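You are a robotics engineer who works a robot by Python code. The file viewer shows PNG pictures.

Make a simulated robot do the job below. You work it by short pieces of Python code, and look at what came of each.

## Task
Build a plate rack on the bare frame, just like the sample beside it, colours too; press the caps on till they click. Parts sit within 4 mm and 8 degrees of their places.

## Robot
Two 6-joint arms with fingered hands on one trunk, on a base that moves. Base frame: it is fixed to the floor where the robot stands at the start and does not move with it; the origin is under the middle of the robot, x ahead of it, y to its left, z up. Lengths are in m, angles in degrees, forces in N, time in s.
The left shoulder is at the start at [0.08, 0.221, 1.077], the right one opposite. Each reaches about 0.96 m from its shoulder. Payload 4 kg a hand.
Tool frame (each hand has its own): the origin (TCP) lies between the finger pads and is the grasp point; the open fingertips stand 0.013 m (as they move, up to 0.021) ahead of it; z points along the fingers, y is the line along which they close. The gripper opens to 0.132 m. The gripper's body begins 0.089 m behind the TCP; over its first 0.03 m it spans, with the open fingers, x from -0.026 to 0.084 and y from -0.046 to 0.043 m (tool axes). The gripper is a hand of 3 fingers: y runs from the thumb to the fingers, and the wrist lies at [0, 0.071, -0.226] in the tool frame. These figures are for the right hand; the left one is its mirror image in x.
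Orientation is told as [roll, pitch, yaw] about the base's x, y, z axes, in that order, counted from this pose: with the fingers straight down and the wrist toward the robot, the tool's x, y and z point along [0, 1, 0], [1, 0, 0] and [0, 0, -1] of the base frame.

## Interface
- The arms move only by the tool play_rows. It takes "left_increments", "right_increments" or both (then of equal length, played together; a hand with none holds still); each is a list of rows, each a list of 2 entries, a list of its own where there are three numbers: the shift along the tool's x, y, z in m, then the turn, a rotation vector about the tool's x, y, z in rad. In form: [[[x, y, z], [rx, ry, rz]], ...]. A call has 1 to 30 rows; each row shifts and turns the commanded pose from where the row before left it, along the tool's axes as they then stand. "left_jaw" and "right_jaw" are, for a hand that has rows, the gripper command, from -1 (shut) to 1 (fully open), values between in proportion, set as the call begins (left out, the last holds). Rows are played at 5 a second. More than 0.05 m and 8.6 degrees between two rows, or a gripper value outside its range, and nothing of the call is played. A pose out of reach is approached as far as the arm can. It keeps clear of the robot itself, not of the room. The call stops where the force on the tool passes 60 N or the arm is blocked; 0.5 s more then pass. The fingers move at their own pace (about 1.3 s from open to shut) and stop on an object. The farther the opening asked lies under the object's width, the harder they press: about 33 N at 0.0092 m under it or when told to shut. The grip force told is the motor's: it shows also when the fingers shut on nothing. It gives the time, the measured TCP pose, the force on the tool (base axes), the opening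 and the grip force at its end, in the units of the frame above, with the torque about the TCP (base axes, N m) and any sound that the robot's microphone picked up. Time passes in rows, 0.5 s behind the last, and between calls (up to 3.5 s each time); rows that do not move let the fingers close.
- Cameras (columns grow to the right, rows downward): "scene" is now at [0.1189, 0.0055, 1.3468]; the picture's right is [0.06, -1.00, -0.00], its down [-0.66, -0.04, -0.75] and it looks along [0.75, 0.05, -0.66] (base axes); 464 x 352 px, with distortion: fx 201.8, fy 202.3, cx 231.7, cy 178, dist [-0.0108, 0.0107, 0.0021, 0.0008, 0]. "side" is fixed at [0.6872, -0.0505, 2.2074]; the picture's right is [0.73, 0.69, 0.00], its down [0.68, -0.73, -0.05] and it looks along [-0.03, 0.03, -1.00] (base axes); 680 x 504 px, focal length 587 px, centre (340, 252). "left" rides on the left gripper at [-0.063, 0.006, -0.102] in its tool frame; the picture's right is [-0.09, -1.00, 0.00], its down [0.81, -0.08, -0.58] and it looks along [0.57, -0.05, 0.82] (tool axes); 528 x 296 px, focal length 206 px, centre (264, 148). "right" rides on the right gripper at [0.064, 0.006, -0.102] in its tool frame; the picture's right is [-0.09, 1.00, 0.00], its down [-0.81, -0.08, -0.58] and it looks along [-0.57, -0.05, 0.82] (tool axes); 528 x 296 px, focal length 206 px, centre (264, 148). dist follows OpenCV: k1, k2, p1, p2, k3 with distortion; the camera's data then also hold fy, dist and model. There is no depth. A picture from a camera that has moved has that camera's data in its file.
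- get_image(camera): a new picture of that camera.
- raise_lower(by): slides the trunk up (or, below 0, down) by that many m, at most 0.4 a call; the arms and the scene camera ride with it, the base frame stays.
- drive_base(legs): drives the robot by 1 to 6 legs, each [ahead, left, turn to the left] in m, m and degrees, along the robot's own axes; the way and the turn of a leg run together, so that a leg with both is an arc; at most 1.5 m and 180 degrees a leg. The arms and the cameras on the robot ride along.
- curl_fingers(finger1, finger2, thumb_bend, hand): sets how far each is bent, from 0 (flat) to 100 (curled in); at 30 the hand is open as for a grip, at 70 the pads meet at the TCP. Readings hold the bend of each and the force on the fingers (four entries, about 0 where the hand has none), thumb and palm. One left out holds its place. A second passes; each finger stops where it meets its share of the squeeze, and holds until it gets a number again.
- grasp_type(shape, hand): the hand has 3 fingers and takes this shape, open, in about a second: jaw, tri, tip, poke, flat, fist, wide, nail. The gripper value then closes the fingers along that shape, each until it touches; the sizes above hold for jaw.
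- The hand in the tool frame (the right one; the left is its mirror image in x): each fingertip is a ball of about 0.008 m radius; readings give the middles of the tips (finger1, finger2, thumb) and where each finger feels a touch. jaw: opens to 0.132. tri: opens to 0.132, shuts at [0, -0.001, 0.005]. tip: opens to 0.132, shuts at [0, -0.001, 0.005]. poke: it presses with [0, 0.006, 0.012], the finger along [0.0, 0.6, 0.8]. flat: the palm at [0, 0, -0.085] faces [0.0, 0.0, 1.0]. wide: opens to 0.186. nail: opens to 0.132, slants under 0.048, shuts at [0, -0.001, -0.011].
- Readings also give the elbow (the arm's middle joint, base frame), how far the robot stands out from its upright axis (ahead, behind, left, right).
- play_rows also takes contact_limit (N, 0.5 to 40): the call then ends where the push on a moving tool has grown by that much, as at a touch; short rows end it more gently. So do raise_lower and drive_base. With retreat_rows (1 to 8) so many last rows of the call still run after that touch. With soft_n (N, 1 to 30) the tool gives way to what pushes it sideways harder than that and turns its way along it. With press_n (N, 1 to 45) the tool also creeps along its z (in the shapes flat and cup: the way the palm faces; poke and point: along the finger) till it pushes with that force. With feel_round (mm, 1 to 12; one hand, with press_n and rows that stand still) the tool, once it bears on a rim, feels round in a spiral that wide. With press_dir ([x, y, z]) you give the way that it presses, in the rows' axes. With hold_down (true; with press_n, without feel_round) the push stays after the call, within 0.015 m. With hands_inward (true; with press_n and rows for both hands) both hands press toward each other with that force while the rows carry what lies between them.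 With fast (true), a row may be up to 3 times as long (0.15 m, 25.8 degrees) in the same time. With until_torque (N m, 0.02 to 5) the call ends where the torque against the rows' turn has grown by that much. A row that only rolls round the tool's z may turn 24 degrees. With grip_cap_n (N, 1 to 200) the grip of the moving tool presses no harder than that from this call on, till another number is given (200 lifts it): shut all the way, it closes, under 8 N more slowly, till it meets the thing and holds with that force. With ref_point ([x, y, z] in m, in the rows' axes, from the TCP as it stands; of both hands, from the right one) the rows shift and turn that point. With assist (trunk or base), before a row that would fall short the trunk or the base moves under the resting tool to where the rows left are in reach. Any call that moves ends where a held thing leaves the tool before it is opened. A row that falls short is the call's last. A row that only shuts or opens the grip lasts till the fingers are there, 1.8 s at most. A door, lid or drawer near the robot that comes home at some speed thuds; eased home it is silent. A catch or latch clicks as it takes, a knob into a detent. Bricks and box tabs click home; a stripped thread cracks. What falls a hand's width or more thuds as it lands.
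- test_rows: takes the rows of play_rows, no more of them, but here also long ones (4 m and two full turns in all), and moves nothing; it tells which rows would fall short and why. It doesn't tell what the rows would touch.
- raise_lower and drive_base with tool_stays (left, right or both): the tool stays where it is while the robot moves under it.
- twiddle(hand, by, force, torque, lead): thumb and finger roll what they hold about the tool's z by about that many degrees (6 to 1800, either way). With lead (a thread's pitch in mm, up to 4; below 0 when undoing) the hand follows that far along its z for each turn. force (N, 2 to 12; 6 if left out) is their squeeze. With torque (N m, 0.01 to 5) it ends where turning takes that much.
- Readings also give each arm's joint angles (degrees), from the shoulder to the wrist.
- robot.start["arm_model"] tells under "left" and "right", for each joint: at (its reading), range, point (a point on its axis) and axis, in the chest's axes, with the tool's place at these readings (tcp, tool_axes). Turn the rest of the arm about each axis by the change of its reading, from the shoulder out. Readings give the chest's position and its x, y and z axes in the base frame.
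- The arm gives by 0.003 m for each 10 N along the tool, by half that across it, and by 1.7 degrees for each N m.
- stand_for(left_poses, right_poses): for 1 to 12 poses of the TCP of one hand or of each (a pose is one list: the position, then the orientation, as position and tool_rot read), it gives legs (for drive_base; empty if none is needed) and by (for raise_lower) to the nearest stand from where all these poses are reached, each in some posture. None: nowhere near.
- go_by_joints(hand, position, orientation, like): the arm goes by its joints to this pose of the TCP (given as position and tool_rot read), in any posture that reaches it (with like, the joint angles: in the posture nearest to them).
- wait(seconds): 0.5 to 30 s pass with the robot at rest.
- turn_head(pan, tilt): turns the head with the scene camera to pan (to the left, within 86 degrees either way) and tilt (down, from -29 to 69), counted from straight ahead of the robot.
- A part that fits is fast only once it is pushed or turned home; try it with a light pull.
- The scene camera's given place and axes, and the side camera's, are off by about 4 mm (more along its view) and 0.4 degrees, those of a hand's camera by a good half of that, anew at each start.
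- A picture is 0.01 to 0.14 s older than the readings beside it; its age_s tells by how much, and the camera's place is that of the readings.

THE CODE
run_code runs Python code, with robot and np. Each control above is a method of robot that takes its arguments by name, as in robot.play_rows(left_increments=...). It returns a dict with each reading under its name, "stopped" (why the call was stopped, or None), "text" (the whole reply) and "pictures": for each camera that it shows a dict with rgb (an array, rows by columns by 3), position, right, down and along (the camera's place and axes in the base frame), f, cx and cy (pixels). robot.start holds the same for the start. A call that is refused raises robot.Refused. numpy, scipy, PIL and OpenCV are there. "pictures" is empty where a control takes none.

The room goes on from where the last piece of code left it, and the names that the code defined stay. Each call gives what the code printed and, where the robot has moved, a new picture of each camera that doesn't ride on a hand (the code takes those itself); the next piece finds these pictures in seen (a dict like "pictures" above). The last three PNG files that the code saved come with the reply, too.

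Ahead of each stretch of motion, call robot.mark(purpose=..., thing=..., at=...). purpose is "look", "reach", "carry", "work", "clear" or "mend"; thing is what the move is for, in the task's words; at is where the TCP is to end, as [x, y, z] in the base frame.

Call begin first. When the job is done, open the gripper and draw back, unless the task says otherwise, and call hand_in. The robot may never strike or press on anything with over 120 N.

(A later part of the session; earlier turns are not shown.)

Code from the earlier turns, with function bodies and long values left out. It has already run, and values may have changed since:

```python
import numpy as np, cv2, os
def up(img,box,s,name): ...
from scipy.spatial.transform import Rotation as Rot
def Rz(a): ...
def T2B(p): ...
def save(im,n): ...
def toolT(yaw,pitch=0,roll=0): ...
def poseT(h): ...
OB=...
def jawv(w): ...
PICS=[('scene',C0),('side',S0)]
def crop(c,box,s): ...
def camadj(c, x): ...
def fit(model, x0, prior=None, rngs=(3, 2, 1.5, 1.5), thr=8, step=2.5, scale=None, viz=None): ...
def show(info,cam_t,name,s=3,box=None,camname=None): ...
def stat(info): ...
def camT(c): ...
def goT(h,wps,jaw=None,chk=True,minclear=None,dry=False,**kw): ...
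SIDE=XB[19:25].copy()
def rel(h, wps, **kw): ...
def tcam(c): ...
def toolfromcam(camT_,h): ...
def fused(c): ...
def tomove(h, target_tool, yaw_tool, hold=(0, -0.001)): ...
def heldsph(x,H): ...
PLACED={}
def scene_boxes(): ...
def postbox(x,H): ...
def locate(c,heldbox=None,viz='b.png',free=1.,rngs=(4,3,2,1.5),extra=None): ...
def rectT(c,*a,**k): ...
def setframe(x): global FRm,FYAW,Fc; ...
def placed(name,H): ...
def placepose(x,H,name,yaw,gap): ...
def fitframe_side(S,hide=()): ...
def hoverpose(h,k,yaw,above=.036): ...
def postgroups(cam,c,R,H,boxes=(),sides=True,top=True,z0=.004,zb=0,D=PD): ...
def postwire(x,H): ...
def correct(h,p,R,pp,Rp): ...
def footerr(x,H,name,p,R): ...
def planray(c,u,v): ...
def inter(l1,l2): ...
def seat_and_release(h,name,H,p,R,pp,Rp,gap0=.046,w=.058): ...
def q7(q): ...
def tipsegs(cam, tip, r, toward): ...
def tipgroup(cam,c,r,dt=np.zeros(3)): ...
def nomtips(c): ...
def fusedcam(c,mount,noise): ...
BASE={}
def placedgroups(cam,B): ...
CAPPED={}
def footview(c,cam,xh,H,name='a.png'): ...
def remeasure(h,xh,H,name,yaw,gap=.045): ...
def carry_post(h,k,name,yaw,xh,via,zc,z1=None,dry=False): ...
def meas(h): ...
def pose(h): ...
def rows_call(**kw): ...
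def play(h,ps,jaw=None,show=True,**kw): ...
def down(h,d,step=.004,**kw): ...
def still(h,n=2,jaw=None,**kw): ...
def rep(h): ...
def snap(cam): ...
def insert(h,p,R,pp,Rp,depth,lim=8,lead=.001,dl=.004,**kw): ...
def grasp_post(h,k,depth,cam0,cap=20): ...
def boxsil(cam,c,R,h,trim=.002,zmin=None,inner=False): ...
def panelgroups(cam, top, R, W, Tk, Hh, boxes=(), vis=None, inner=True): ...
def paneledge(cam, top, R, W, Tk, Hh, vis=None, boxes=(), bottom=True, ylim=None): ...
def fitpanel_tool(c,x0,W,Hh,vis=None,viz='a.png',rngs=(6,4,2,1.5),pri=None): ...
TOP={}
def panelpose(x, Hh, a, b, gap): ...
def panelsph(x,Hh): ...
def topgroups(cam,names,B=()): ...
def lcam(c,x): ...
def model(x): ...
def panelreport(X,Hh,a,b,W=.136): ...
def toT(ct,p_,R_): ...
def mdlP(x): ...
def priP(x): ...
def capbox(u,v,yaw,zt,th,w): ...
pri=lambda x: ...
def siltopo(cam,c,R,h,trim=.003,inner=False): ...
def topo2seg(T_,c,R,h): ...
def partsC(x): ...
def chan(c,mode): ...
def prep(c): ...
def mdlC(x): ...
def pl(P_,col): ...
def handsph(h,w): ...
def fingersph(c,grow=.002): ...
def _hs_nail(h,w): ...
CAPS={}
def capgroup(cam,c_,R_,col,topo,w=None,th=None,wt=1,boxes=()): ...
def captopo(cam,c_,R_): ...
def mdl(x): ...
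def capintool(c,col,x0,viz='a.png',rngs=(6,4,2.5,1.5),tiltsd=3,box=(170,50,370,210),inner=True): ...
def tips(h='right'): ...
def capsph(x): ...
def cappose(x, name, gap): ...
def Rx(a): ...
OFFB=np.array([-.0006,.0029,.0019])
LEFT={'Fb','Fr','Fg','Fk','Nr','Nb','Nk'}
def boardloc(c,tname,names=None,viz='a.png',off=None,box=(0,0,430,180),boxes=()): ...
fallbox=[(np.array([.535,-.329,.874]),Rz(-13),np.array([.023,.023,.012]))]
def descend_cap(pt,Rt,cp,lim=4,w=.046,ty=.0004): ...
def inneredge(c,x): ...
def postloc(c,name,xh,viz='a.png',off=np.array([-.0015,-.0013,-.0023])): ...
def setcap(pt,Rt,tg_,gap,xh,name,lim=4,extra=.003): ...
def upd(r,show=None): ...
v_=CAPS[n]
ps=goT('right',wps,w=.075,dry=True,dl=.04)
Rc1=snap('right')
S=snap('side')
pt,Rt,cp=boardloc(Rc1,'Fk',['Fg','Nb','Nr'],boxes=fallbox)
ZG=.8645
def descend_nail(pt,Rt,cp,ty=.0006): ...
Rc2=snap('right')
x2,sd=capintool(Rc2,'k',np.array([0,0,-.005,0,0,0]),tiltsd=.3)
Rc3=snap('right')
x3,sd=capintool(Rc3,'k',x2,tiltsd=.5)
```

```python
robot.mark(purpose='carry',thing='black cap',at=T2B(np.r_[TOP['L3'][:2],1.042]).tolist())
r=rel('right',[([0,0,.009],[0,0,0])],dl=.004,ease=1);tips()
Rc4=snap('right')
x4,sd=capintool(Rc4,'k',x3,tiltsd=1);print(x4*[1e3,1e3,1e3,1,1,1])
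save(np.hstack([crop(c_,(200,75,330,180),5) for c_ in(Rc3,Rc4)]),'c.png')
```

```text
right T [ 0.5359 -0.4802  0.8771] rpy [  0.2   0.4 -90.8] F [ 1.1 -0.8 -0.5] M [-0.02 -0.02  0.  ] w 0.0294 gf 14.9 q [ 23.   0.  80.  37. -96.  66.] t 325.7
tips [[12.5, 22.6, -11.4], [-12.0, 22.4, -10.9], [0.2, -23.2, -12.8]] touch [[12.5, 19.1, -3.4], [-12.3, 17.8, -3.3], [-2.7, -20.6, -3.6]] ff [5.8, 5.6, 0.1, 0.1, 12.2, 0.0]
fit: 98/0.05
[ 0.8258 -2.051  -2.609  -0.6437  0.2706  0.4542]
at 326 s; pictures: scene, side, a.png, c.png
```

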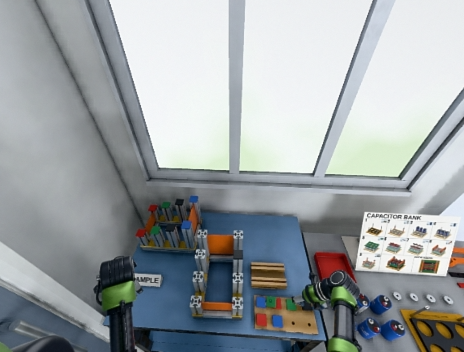

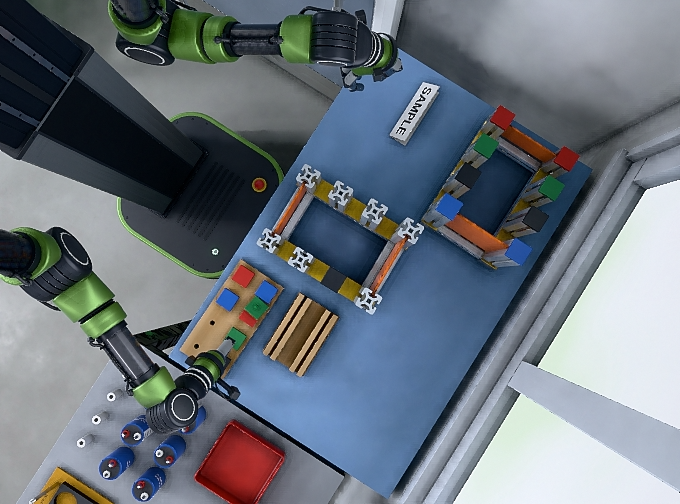

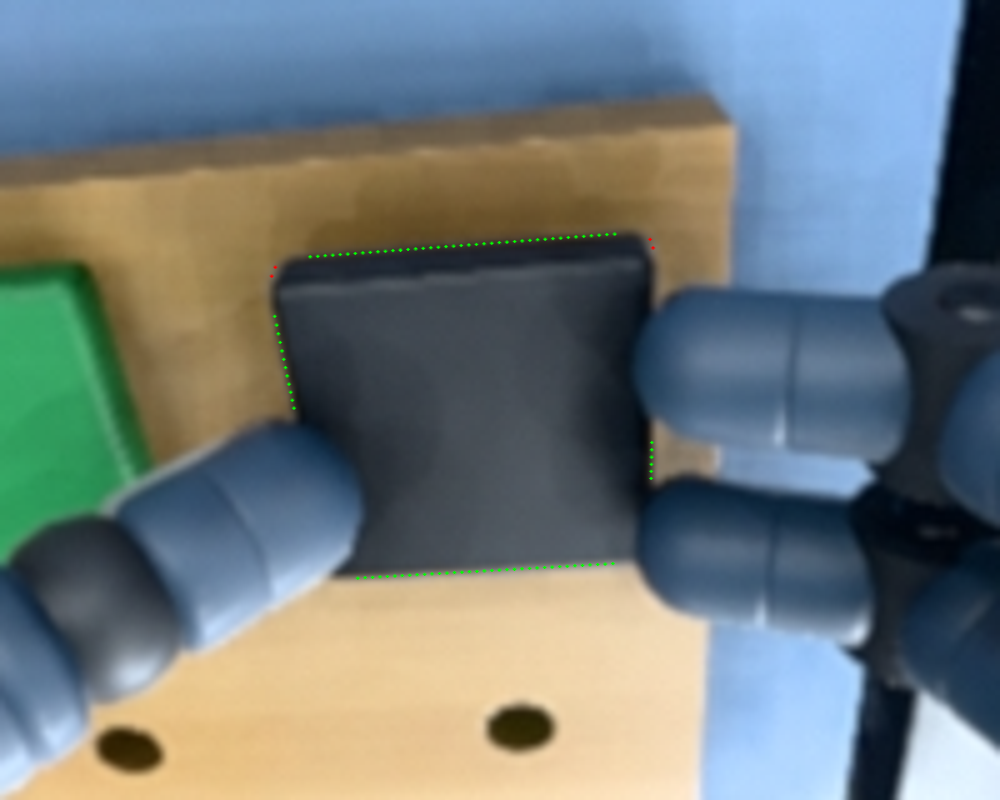

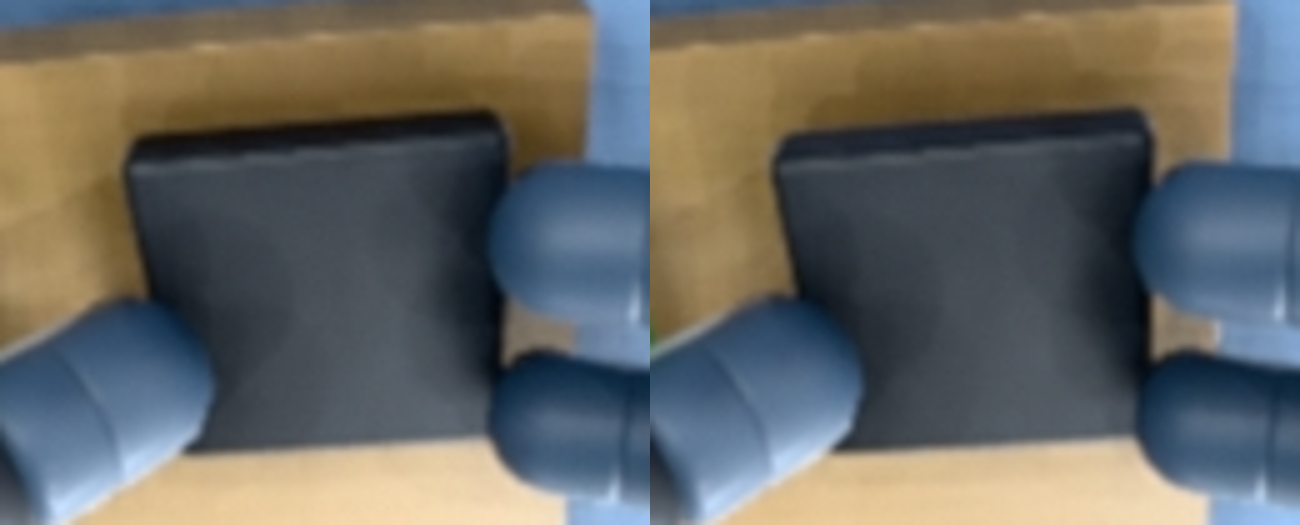

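```python
LEFT.discard('Fk');OB.pop('CFk',None)
OFFP=np.array([.0005,.0014,.0026])
def carryplan(xh,name,via,dl=.03):
    pH,RH=cappose(xh,name,.018);pHc=pH+OFFP;pc_,Rc_=poseT('right')
    wps=[(pc_+[0,0,.018],Rc_)]+[(np.array(v_),RH) for v_ in via]+[(pHc+[0,-.015,.014],RH),(pHc,RH)]
    return goT('right',wps,held=capsph(xh),dry=True,dl=dl,ease=3,blend=2)
xh=x4.copy()
ps=carryplan(xh,'L3',[(.57,-.39,.965),(.625,-.26,1.085),(.645,-.12,1.09)])
r=play('right',ps);tips()
Rc7=snap('right');up(Rc7['rgb'],(0,0,528,296),2,'c.png')
if not r['stopped']:
    x7,sd=capintool(Rc7,'k',xh,tiltsd=.7,box=(170,0,370,190),viz='b.png');print(x7*[1e3,1e3,1e3,1,1,1])
    xh=x7.copy();pt,Rt,tg_,gap=postloc(Rc7,'L3',xh,off=-OFFP)
```

```text
rows 22 joint margin (np.float64(12.8), 'j6', 10) max dq 4 q end [-34.  29.  71.  35. -79. 122.] | clear: held-board 2mm@0, held-PL3 8mm@21, held-top 14mm@0, hand-table2 16mm@0, hand-CFg 21mm@0, held-CFg 21mm@0
right T [ 0.6481 -0.0222  1.0622] rpy [ -0.2   0.4 -87.7] F [ 0.9  0.2 -0.5] M [-0.01 -0.06 -0.01] w 0.0293 gf 14.7 q [-34.  28.  73.  34. -79. 122.] t 331.2
tips [[12.5, 22.6, -11.4], [-12.0, 22.4, -10.9], [0.2, -23.2, -12.8]] touch [[12.6, 20.1, -2.6], [-12.3, 17.8, -3.1], [-1.8, -20.3, -2.0]] ff [5.6, 5.8, 0.0, 0.0, 11.9, 0.0]
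fit: 100/0.06
[ 0.8699 -2.046  -2.2645 -0.6779  0.175   0.4315]
fit: 0/0.00 0/0.00 0/0.00 42/0.22 47/0.16 24/0.09 34/0.46 45/0.27 6/0.30 14/0.15 77/0.33 116/0.16 0/0.00
off [-1.1 -1.3 -3.3] [0.06 0.25 0.01] [ 0.12 -0.12] sd [0.06 0.19 0.23]
peg off mm [-1.41  0.29] gap 16.0 turn needed [ 0.19 -0.29 -0.06]
at 331 s; pictures: scene, side, c.png, b.png, a.png
```

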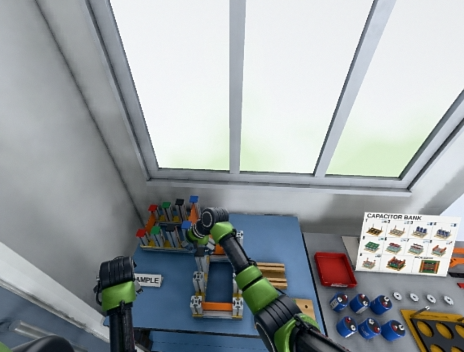

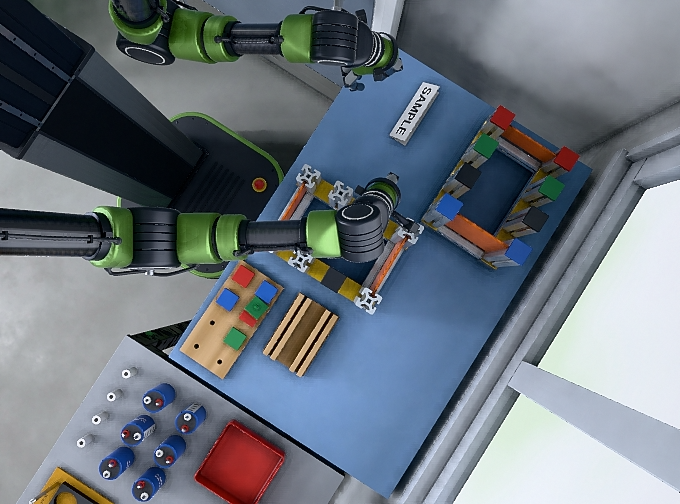

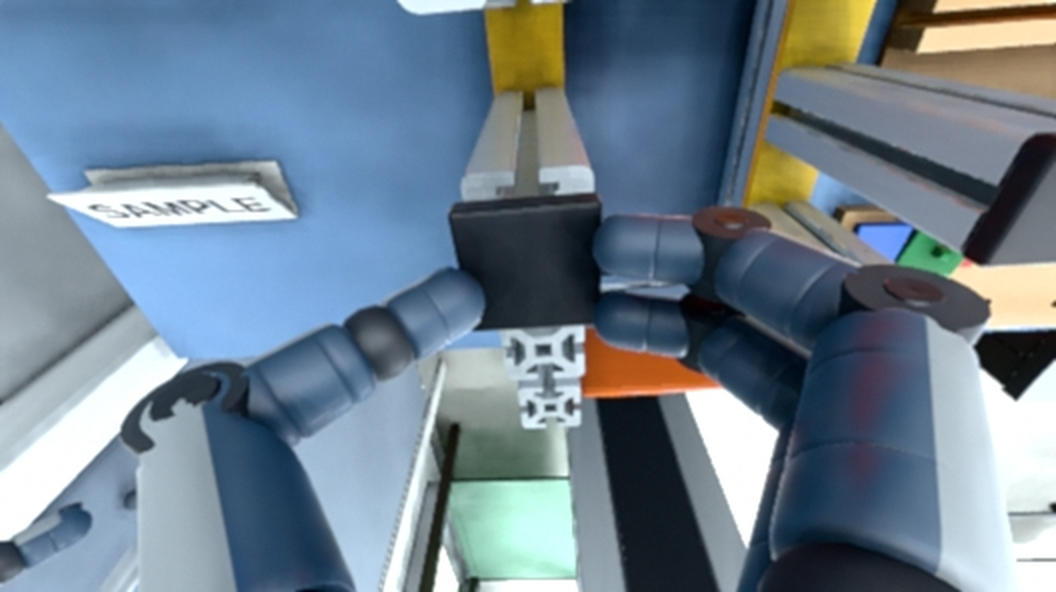

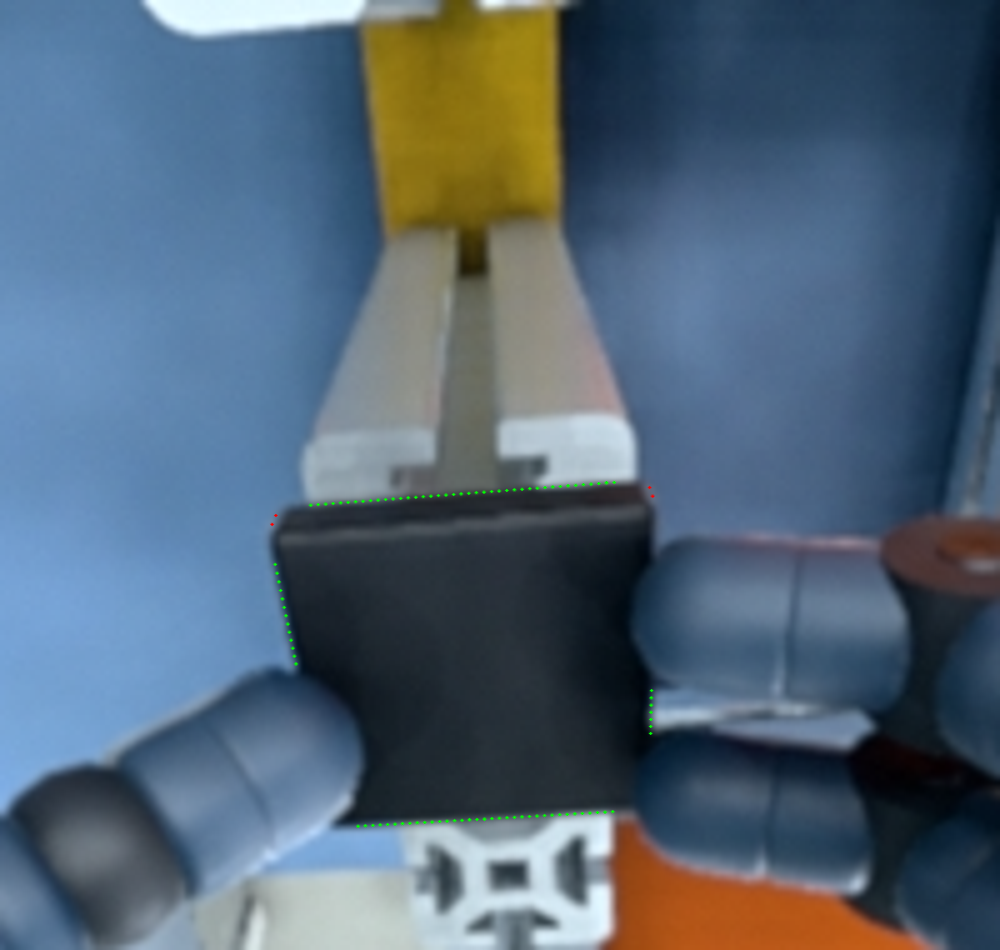

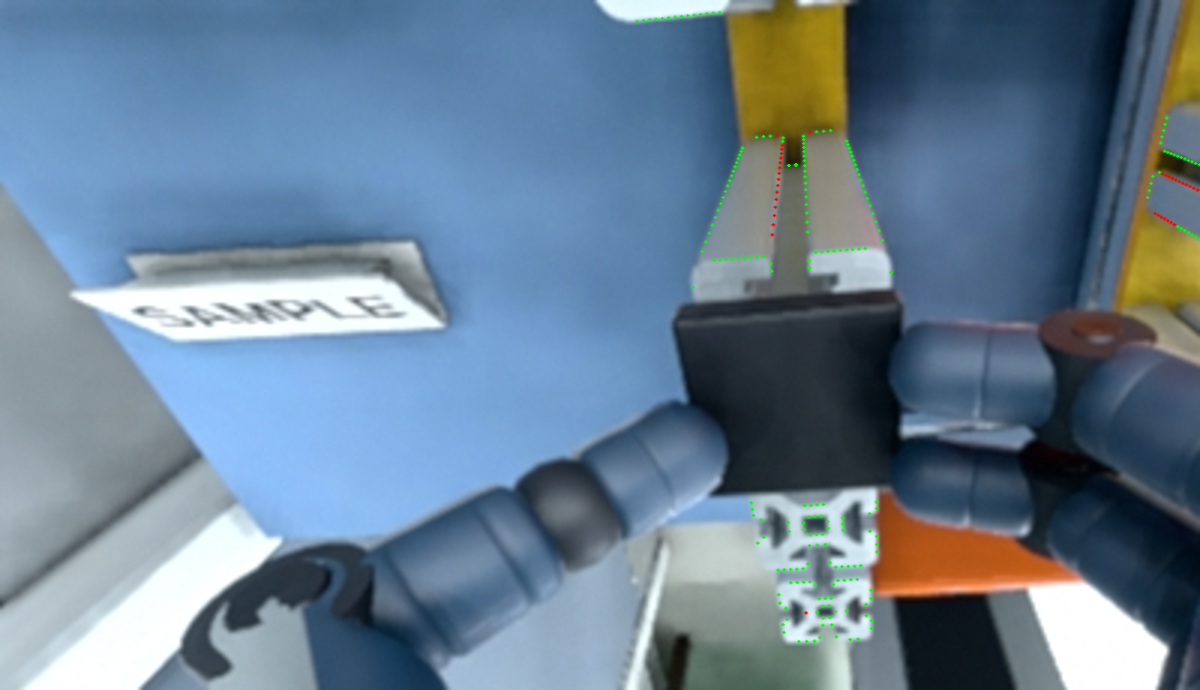

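```python
robot.mark(purpose='work',thing='black cap',at=T2B(np.r_[tg_,pt[2]-gap]).tolist())
r=setcap(pt,Rt,tg_+[.0001,.0002],gap,xh,'L3',lim=7,extra=.007)
Rc8=snap('right');up(Rc8['rgb'],(170,0,370,190),5,'c.png')
x8,sd=capintool(Rc8,'k',xh,tiltsd=2,viz=None);print(x8*[1e3,1e3,1e3,1,1,1]);_=postloc(Rc8,'L3',x8,viz=None,off=-OFFP)
```

```text
HEARD: snap
STOPPED: stopped in row 9 (right hand): the force on the tool changed by as much as was asked; the commanded pose now lies on the row's line, as far along as the tool got
right T [ 0.6506 -0.0207  1.0461] rpy [ -0.2   0.4 -87.7] F [ 0.1  0.2 -0.1] M [ 0.01 -0.01  0.  ] w 0.0299 gf 15.0 q [-34.  28.  70.  35. -77. 120.] t 333.5
tips [[12.5, 22.6, -11.4], [-12.0, 22.4, -10.9], [-0.2, -21.8, -13.6]] touch [[12.0, 18.9, -2.6], [-12.2, 18.8, -3.4], [-1.9, -20.8, -2.2]] ff [6.6, 6.6, 0.1, 0.1, 13.6, 0.0]
went down 16.1 of gap 16.0
fit: 97/0.11
[ 0.9206 -1.867  -2.2815 -0.2322  0.1337  0.4868]
fit: 0/0.00 0/0.00 0/0.00 46/0.19 65/0.12 0/0.00 42/0.26 50/0.37 6/0.38 40/0.18 89/0.31 113/0.19 0/0.00
off [-1.9 -1.3 -3. ] [ 0.12  0.35 -0.02] [-0.01 -0.16] sd [0.05 0.09 0.24]
peg off mm [0.93 0.64] gap 0.2 turn needed [-0.23 -0.37 -0.01]
at 334 s; pictures: scene, side, c.png
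```

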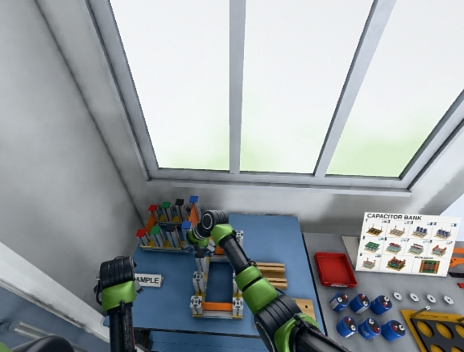

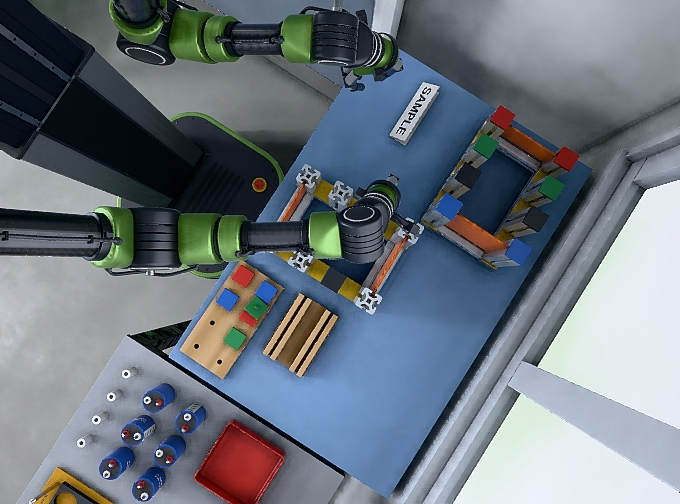

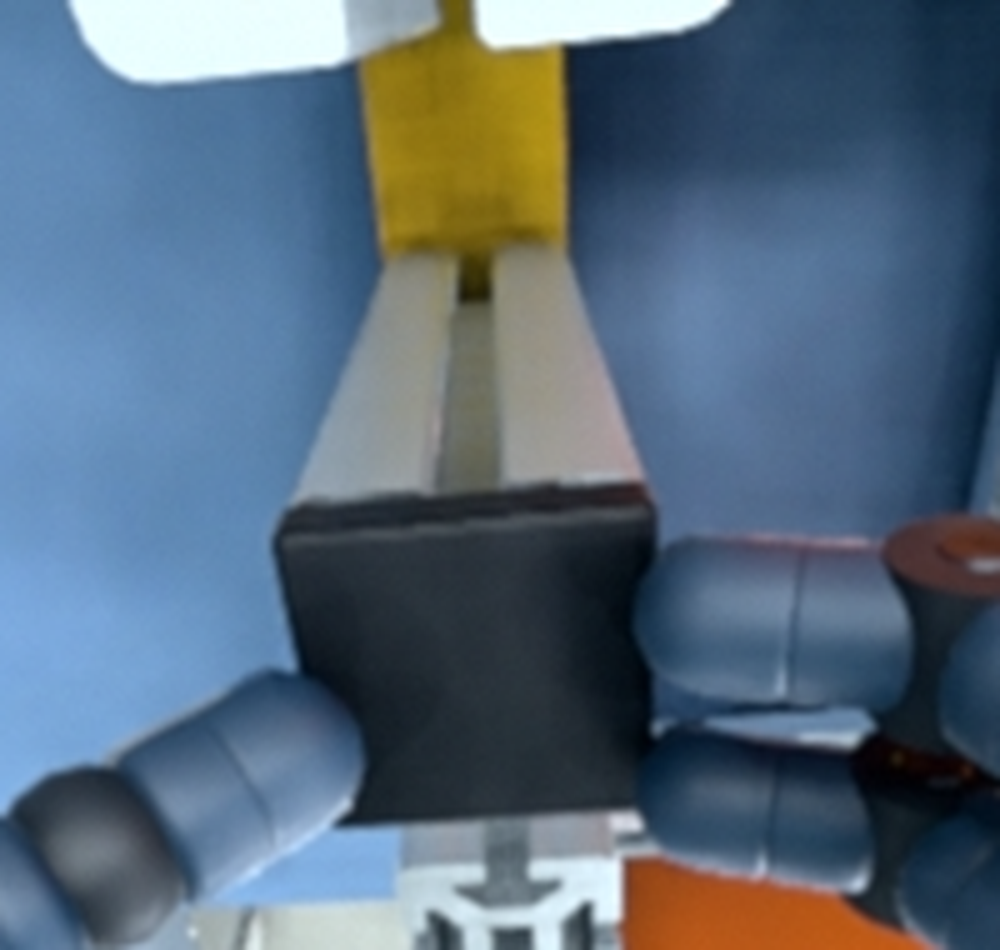

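```python
def capped(name,col):
    CAPPED[name]=col;OB['P'+name]=OB['P'+name][:5]+(.906+PLACED[name],OB['P'+name][6])
COLN={'k':'black cap','g':'green cap','b':'blue cap','r':'red cap'}
def tonext(prevcol,n,via,names,dl=.04,yaw=-90,boxes=None,up_=.028):
    v_=CAPS[n];Rg=toolT(yaw+v_[2]);pc_,Rc_=poseT('right')
    wps=[(pc_+[0,0,up_],Rc_)]+[(np.array(q_),Rg) for q_ in via]+[(np.r_[v_[0]+.006,v_[1]+.012,.925],Rg),(np.r_[v_[:2],.888]+OFFB,Rg)]
    ps=goT('right',wps,w=.05,dry=True,dl=dl)
    robot.mark(purpose='clear',thing=COLN[prevcol],at=T2B(wps[0][0]).tolist())
    still('right',1,jaw=jawv(.050))
    robot.mark(purpose='reach',thing=COLN[n[1]],at=T2B(np.r_[v_[:2],.865]).tolist())
    r=goT('right',wps,w=.05,dl=dl)
    c_=snap('right');up(c_['rgb'],(0,0,528,296),2,'c.png')
    return (c_,)+boardloc(c_,n,names,boxes=fallbox if boxes is None else boxes)
capped('L3','k')
Rc1,pt,Rt,cp=tonext('k','Fg',[(.635,-.12,1.08),(.605,-.26,1.07)],['Nb','Nr','Fr'])
```

```text
rows 16 joint margin (np.float64(16.2), 'j6', 8) max dq 7 q end [ 13.  -3.  86.  39. -92.  76.] | clear: hand-PL3 15mm@0, hand-Cfall 19mm@15, hand-CFr 23mm@15, hand-CFg 24mm@15, hand-board 30mm@15, hand-PR3 33mm@5
right T [ 0.6503 -0.0207  1.0461] rpy [ -0.2   0.4 -87.7] F [ 0.3 -0.8 -0.2] M [-0.05  0.01 -0.01] w 0.0496 gf 0.0 q [-34.  28.  70.  35. -77. 120.] t 334.7
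rows 16 joint margin (np.float64(16.2), 'j6', 8) max dq 7 q end [ 13.  -3.  86.  39. -92.  76.] | clear: hand-PL3 15mm@0, hand-Cfall 19mm@15, hand-CFr 23mm@15, hand-CFg 24mm@15, hand-board 30mm@15, hand-PR3 33mm@5
right T [ 0.5343 -0.4135  0.8878] rpy [  0.    0.1 -90.7] F [-0.4  0.5  0.5] M [-0.01  0.   -0.01] w 0.0501 gf 0.0 q [ 13.  -3.  86.  39. -92.  76.] t 339.2
fit: 99/0.15 48/0.14 0/0.00 45/0.09 161/0.19
off [ 0.6 -2.6 -0.8] [-0.02  0.31 -0.06] cap [ 0.5356 -0.4169 -0.4626] tool [ 0.5345 -0.4166  0.8872] [ -0.3496   0.0469 -90.7869]
at 339 s; pictures: scene, side, c.png, a.png
```

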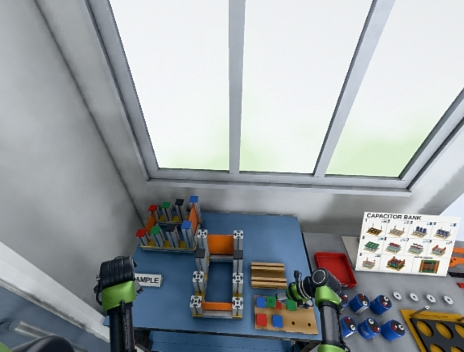

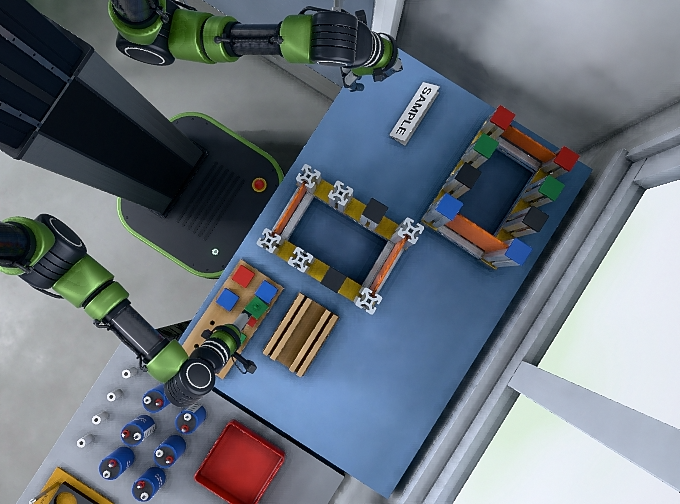

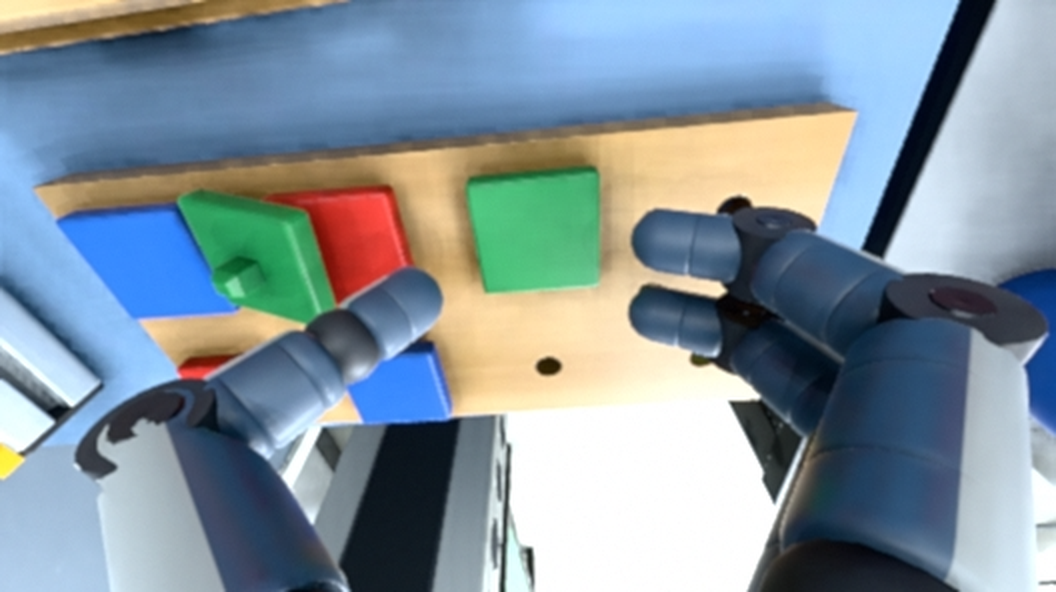

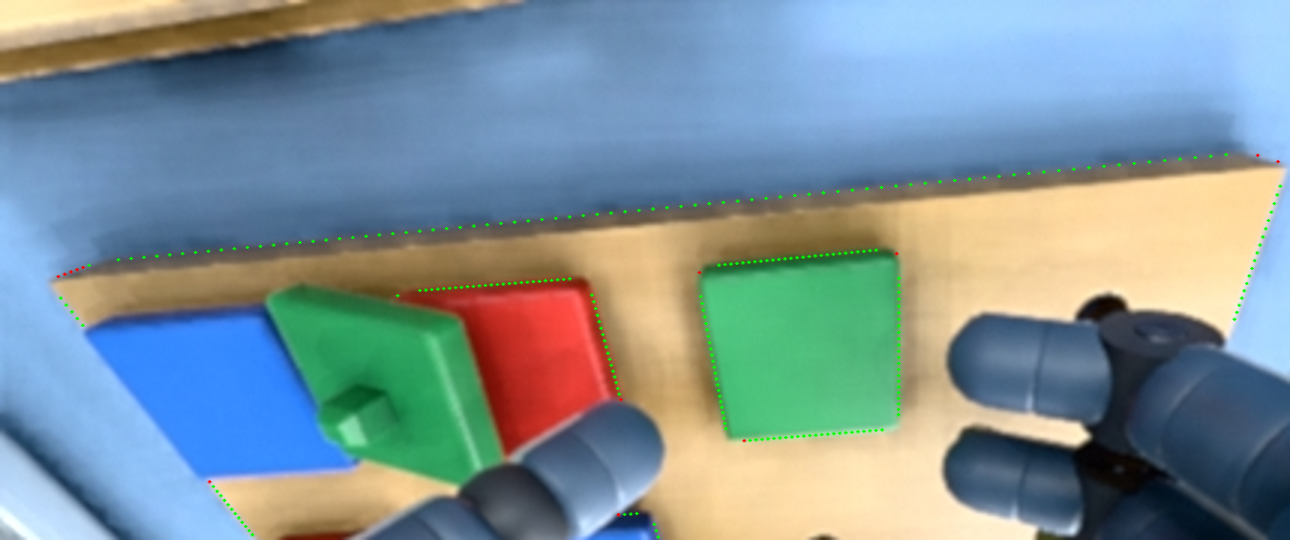

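```python
Rs=[c_[1] for c_ in PICS if c_[0]=='right' and c_[1]['t']>286]
views=[c_ for c_ in Rs if any(abs(c_['t']-t_)<.05 for t_ in(287.3,291.0,321.6,339.2))];views=list({c_['t']:c_ for c_ in views}.values());print([c_['t'] for c_ in views])
for c_ in views:prep(c_)
cSd=camadj(camT(snap('side')),SIDE)
for m_ in 'gGRBcy':chan(cSd,m_)
others={287.3:['Fb','Fg','Fk','Nr','Nk'],291.0:['Nk','Nb','Nr','Fg','Fk'],321.6:['Fk','Fg','Nr'],339.2:['Fg','Nb','Fr']}
def fallparts(x):
    R_=Rz(x[5])@Rot.from_rotvec(np.radians([x[3],x[4],0])).as_matrix();return x[:3],R_
xf0=np.r_[.535,-.328,.8785,-17,0,-12]
def camsF(x): return [lcam(c_,x[6+6*i:12+6*i])[0] for i,c_ in enumerate(views)]+[cSd]
x0_=np.r_[xf0,np.tile(np.r_[-OFFB,0,.2,0],len(views))]
def mk(x0_):
    cms=camsF(x0_);tpF=[captopo(cm,*fallparts(x0_)) for cm in cms]
    tpo=[{n:captopo(cm,np.r_[CAPS[n][:2],.87],Rz(-.7)) for n in others[c_['t']]} for cm,c_ in zip(cms,views)]
    def mdl(x):
        G=[];cF,RF=fallparts(x);fb=[(cF+RF@[0,0,-.004],RF,np.array([.0215,.0215,.005]))];pg_=[(cF+RF@[0,0,.006],RF,np.array([.005,.005,.007]))]
        for i,cm in enumerate(camsF(x)):
            G.append(capgroup(cm,cF,RF,'g',tpF[i],boxes=pg_))
            if i<len(views):
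                for n,tp_ in tpo[i].items():G.append(capgroup(cm,np.r_[CAPS[n][:2],.87],Rz(-.7),n[1],tp_,wt=.6,boxes=fb+pg_))
        return G
    return mdl
priF=lambda x:np.concatenate([np.r_[(x[6+6*i:9+6*i]+OFFB)/.002,x[9+6*i:12+6*i]/.3] for i in range(len(views))])
for it in range(2):
    XF,sd,info=fit(mk(x0_),x0_,priF,rngs=(7,5,3,2,1.5) if it==0 else (3,2,1.5),step=2);x0_=XF
stat(info);print(XF[:6],sd[:6])
show(info,BASE[id(views[-1])],'a.png',6,(60,80,220,180));show(info,BASE[id(views[0])],'b.png',8,(260,15,400,110));show(info,BASE[id(views[2])],'c.png',6,(0,80,160,180))
cF,RF=fallparts(XF);print([np.round(cF+RF@[a,b,z],4).tolist() for z in(0.0005,-.0075) for a in(-.02,.02) for b in(-.02,.02)])
```

```text
[287.3, 291.0, 321.6, 339.2]
fit: 58/0.30 52/0.29 57/0.21 60/0.17 31/0.10 39/0.47 62/0.11 85/0.70 62/0.19 90/0.23 61/0.20 35/0.61 75/0.16 97/0.25 70/0.27 30/0.10 69/0.12 99/0.19 48/0.13 44/0.39 30/0.19
[  0.5393  -0.3306   0.8776 -15.887   -2.0136  -8.6909] [0.0001 0.0001 0.0002 0.1867 0.2702 0.2202]
[[0.5165, -0.3466, 0.8829], [0.5225, -0.3086, 0.8719], [0.5561, -0.3524, 0.8843], [0.5621, -0.3144, 0.8733], [0.5165, -0.3488, 0.8752], [0.5225, -0.3108, 0.8642], [0.556, -0.3546, 0.8766], [0.562, -0.3166, 0.8656]]
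at 339 s; pictures: a.png, b.png, c.png
```

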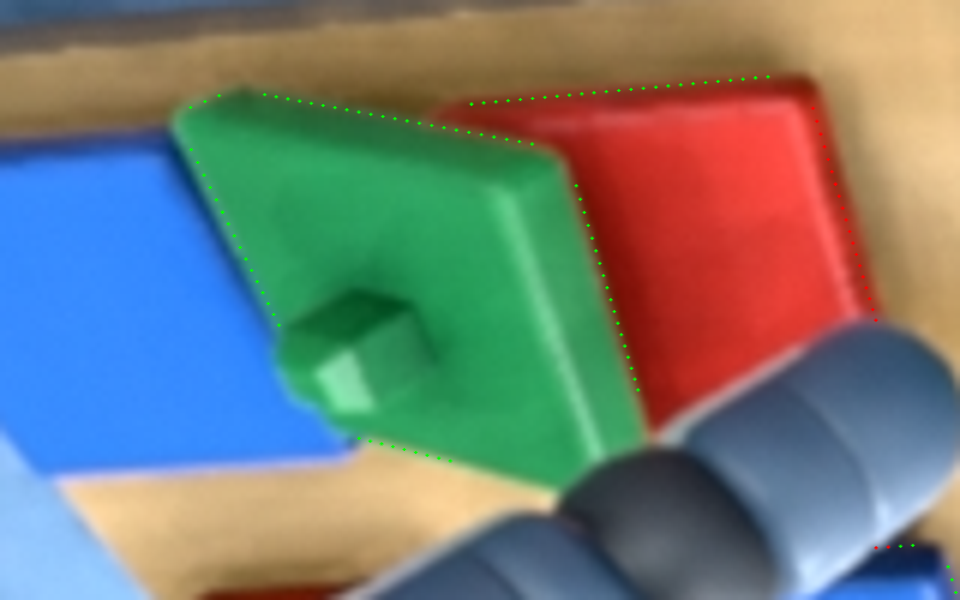

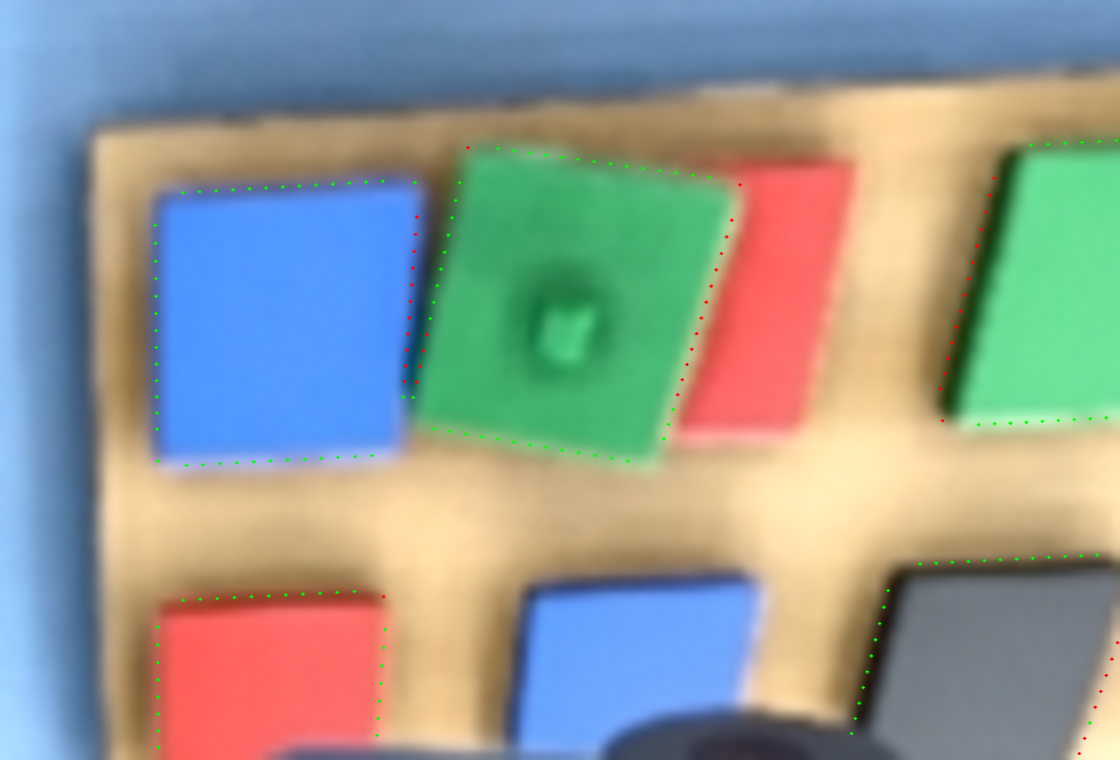

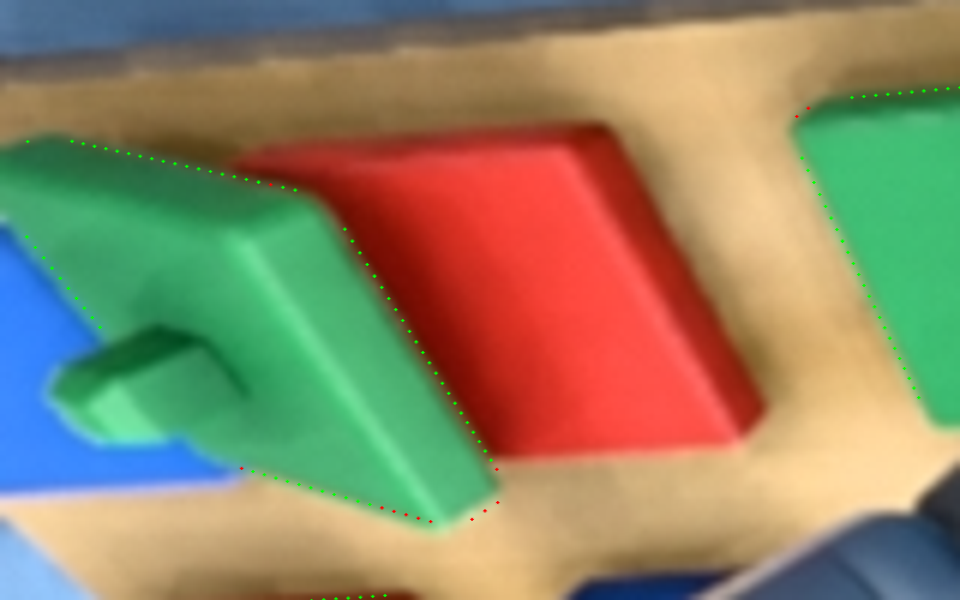

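```python
ZFIT={'k':-.0042,'g':-.0049,'b':-.0049,'r':-.0049}
def pick(n,pt,Rt,cp,dest):
    col=n[1];descend_nail(pt,Rt,cp)
    c2=snap('right');x2,sd=capintool(c2,col,np.array([0,0,-.005,0,0,0]),tiltsd=.3,viz=None);print('before closing',(x2*[1e3,1e3,1e3,1,1,1]).round(2))
    dz=ZFIT[col]-x2[2]
    if abs(dz)>.003 or np.abs(x2[:2]).max()>.004: print('CHECK');return None
    if abs(dz)>.0008: rel('right',[([0,0,dz],[0,0,0])],dl=.004,jaw=-1,grip_cap_n=15)
    else: still('right',1,jaw=-1,grip_cap_n=15)
    tips()
    robot.mark(purpose='carry',thing=COLN[col],at=T2B(np.r_[TOP[dest][:2],.903+PLACED[dest]]).tolist())
    rel('right',[([0,0,.009],[0,0,0])],dl=.004,ease=1);tips()
    c4=snap('right');x4,sd=capintool(c4,col,x2+[0,0,.0013,0,0,0],tiltsd=1);print('held',(x4*[1e3,1e3,1e3,1,1,1]).round(2))
    return x4
xh=pick('Fg',pt,Rt,cp,'R2')
```

```text
d [ 0.0011 -0.0009 -0.0227] a [-0.0304 -0.2094  0.3242]
right T [ 0.535  -0.4145  0.8664] rpy [  0.    0.1 -90.7] F [-1.   0.1  0. ] M [ 0.05 -0.03 -0.01] w 0.0501 gf 0.0 q [ 13.  -2.  81.  39. -89.  73.] t 340.5
tips [[12.4, 33.3, -10.3], [-10.6, 33.0, -9.0], [-0.1, -34.0, -10.7]] touch [None, None, [-0.1, -42.2, -6.5]] ff [0.0, 0.0, 0.1, 0.0, 0.5, 0.1]
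fit: 150/0.14
before closing [ 0.76  0.23 -4.99 -0.01  0.71  0.1 ]
right T [ 0.5352 -0.413   0.867 ] rpy [  0.1   0.1 -90.7] F [-0.1 -0.1  1.6] M [ 0.01 -0.02 -0.01] w 0.0327 gf 4.8 q [ 13.  -2.  81.  39. -89.  73.] t 341.9
tips [[12.4, 24.4, -11.4], [-12.2, 25.0, -10.9], [-0.2, -23.5, -12.9]] touch [[10.6, 18.8, -6.1], [-11.6, 19.8, -6.6], [-0.1, -20.6, -6.1]] ff [1.5, 1.4, 0.1, 0.0, 3.0, 0.0]
right T [ 0.5362 -0.4151  0.8741] rpy [  0.    0.1 -90.7] F [-0.9 -1.2 -0.8] M [ 0.03  0.05 -0.01] w 0.0289 gf 13.7 q [ 13.  -3.  83.  39. -90.  74.] t 343.3
tips [[11.9, 21.7, -11.3], [-12.1, 23.4, -11.0], [-0.6, -22.6, -12.8]] touch [[12.4, 18.2, -3.6], [-12.1, 18.2, -4.9], [0.1, -22.2, -3.5]] ff [5.0, 4.6, 0.1, 0.1, 9.8, 0.0]
fit: 99/0.11
held [ 0.17 -2.48 -1.83 -1.19 -0.46 -0.32]
at 343 s; pictures: scene, side, a.png
```

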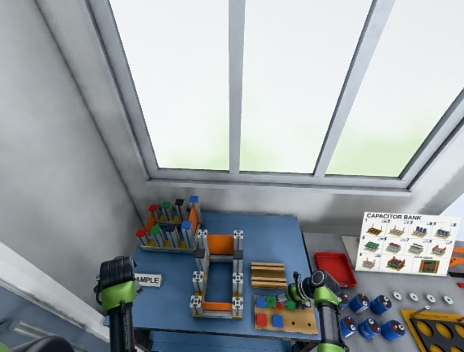

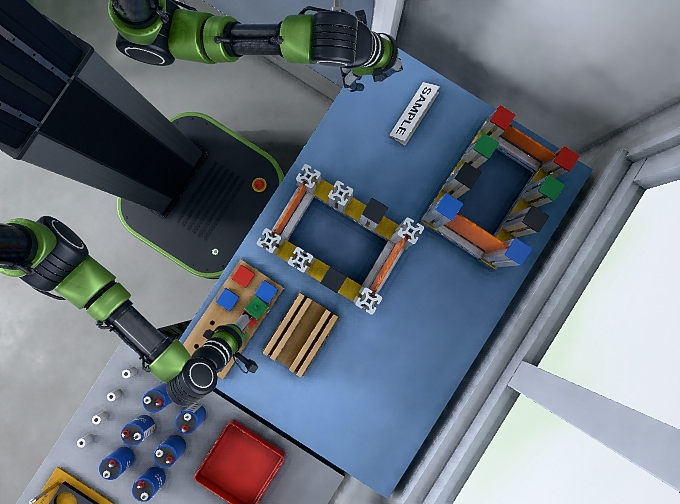

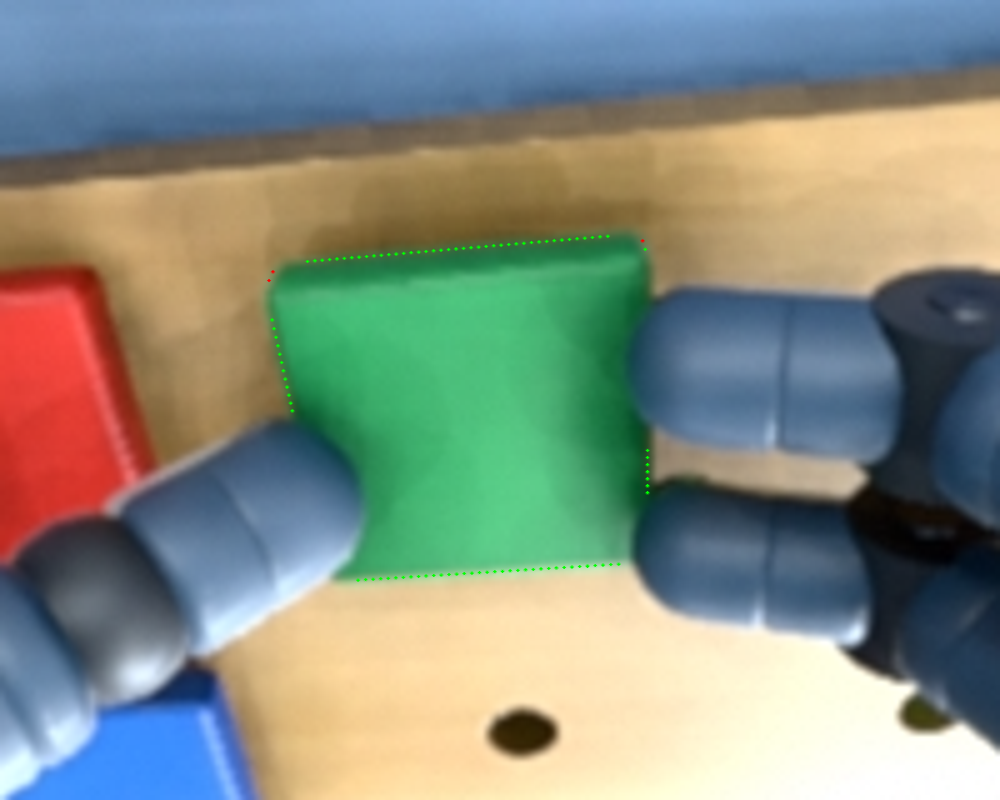

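```python
LEFT.discard('Fg');OB.pop('CFg',None)
for k_ in 'gbr':ZFIT[k_]=-.0042
ZG=.8650
def carry(xh,col,name,via):
    ps=carryplan(xh,name,via)
    r=play('right',ps);tips()
    c7=snap('right');up(c7['rgb'],(0,0,528,296),2,'c.png')
    if r['stopped']:return None
    x7,sd=capintool(c7,col,xh,tiltsd=.7,box=(170,0,370,190),viz='b.png');print('held',(x7*[1e3,1e3,1e3,1,1,1]).round(2))
    return (x7,)+postloc(c7,name,x7,off=-OFFP)
OFFP=np.array([.001,.0014,.003])
xh,pt,Rt,tg_,gap=carry(xh,'g','R2',[(.555,-.35,.965),(.571,-.255,1.045)])
```

```text
rows 14 joint margin (np.float64(18.4), 'j6', 8) max dq 4 q end [-21.   5. 100.  38. -89. 115.] | clear: held-board -1mm@0, held-PR2 9mm@13, held-top 11mm@0, hand-Cfall 17mm@0, hand-CFr 18mm@0, held-CFr 19mm@0
right T [ 0.5736 -0.1852  1.0332] rpy [  0.5   1.  -88.5] F [-0.2  0.4 -0.6] M [-0.03 -0.    0.02] w 0.0288 gf 15.2 q [-21.   4. 101.  38. -90. 114.] t 346.5
tips [[11.9, 21.7, -11.3], [-12.1, 23.4, -11.0], [-0.6, -22.6, -12.8]] touch [[12.5, 18.0, -3.8], [-12.0, 18.6, -4.0], [0.3, -22.1, -3.5]] ff [6.0, 6.0, 0.0, 0.1, 12.3, 0.0]
fit: 94/0.22
held [-0.49 -2.45 -0.43 -1.22 -0.75 -0.71]
fit: 48/0.42 22/0.08 27/0.71 41/0.30 6/0.02 0/0.00 7/0.29 95/0.13 0/0.00 52/0.13 0/0.00 26/0.26
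off [-0.9 -2.3 -3.2] [0.19 0.14 0.01] [0.12 0.  ] sd [0.2  0.19 0.26]
peg off mm [-2.29 -1.11] gap 16.1 turn needed [ 0.05 -0.46 -0.32]
at 347 s; pictures: scene, side, c.png, b.png, a.png
```

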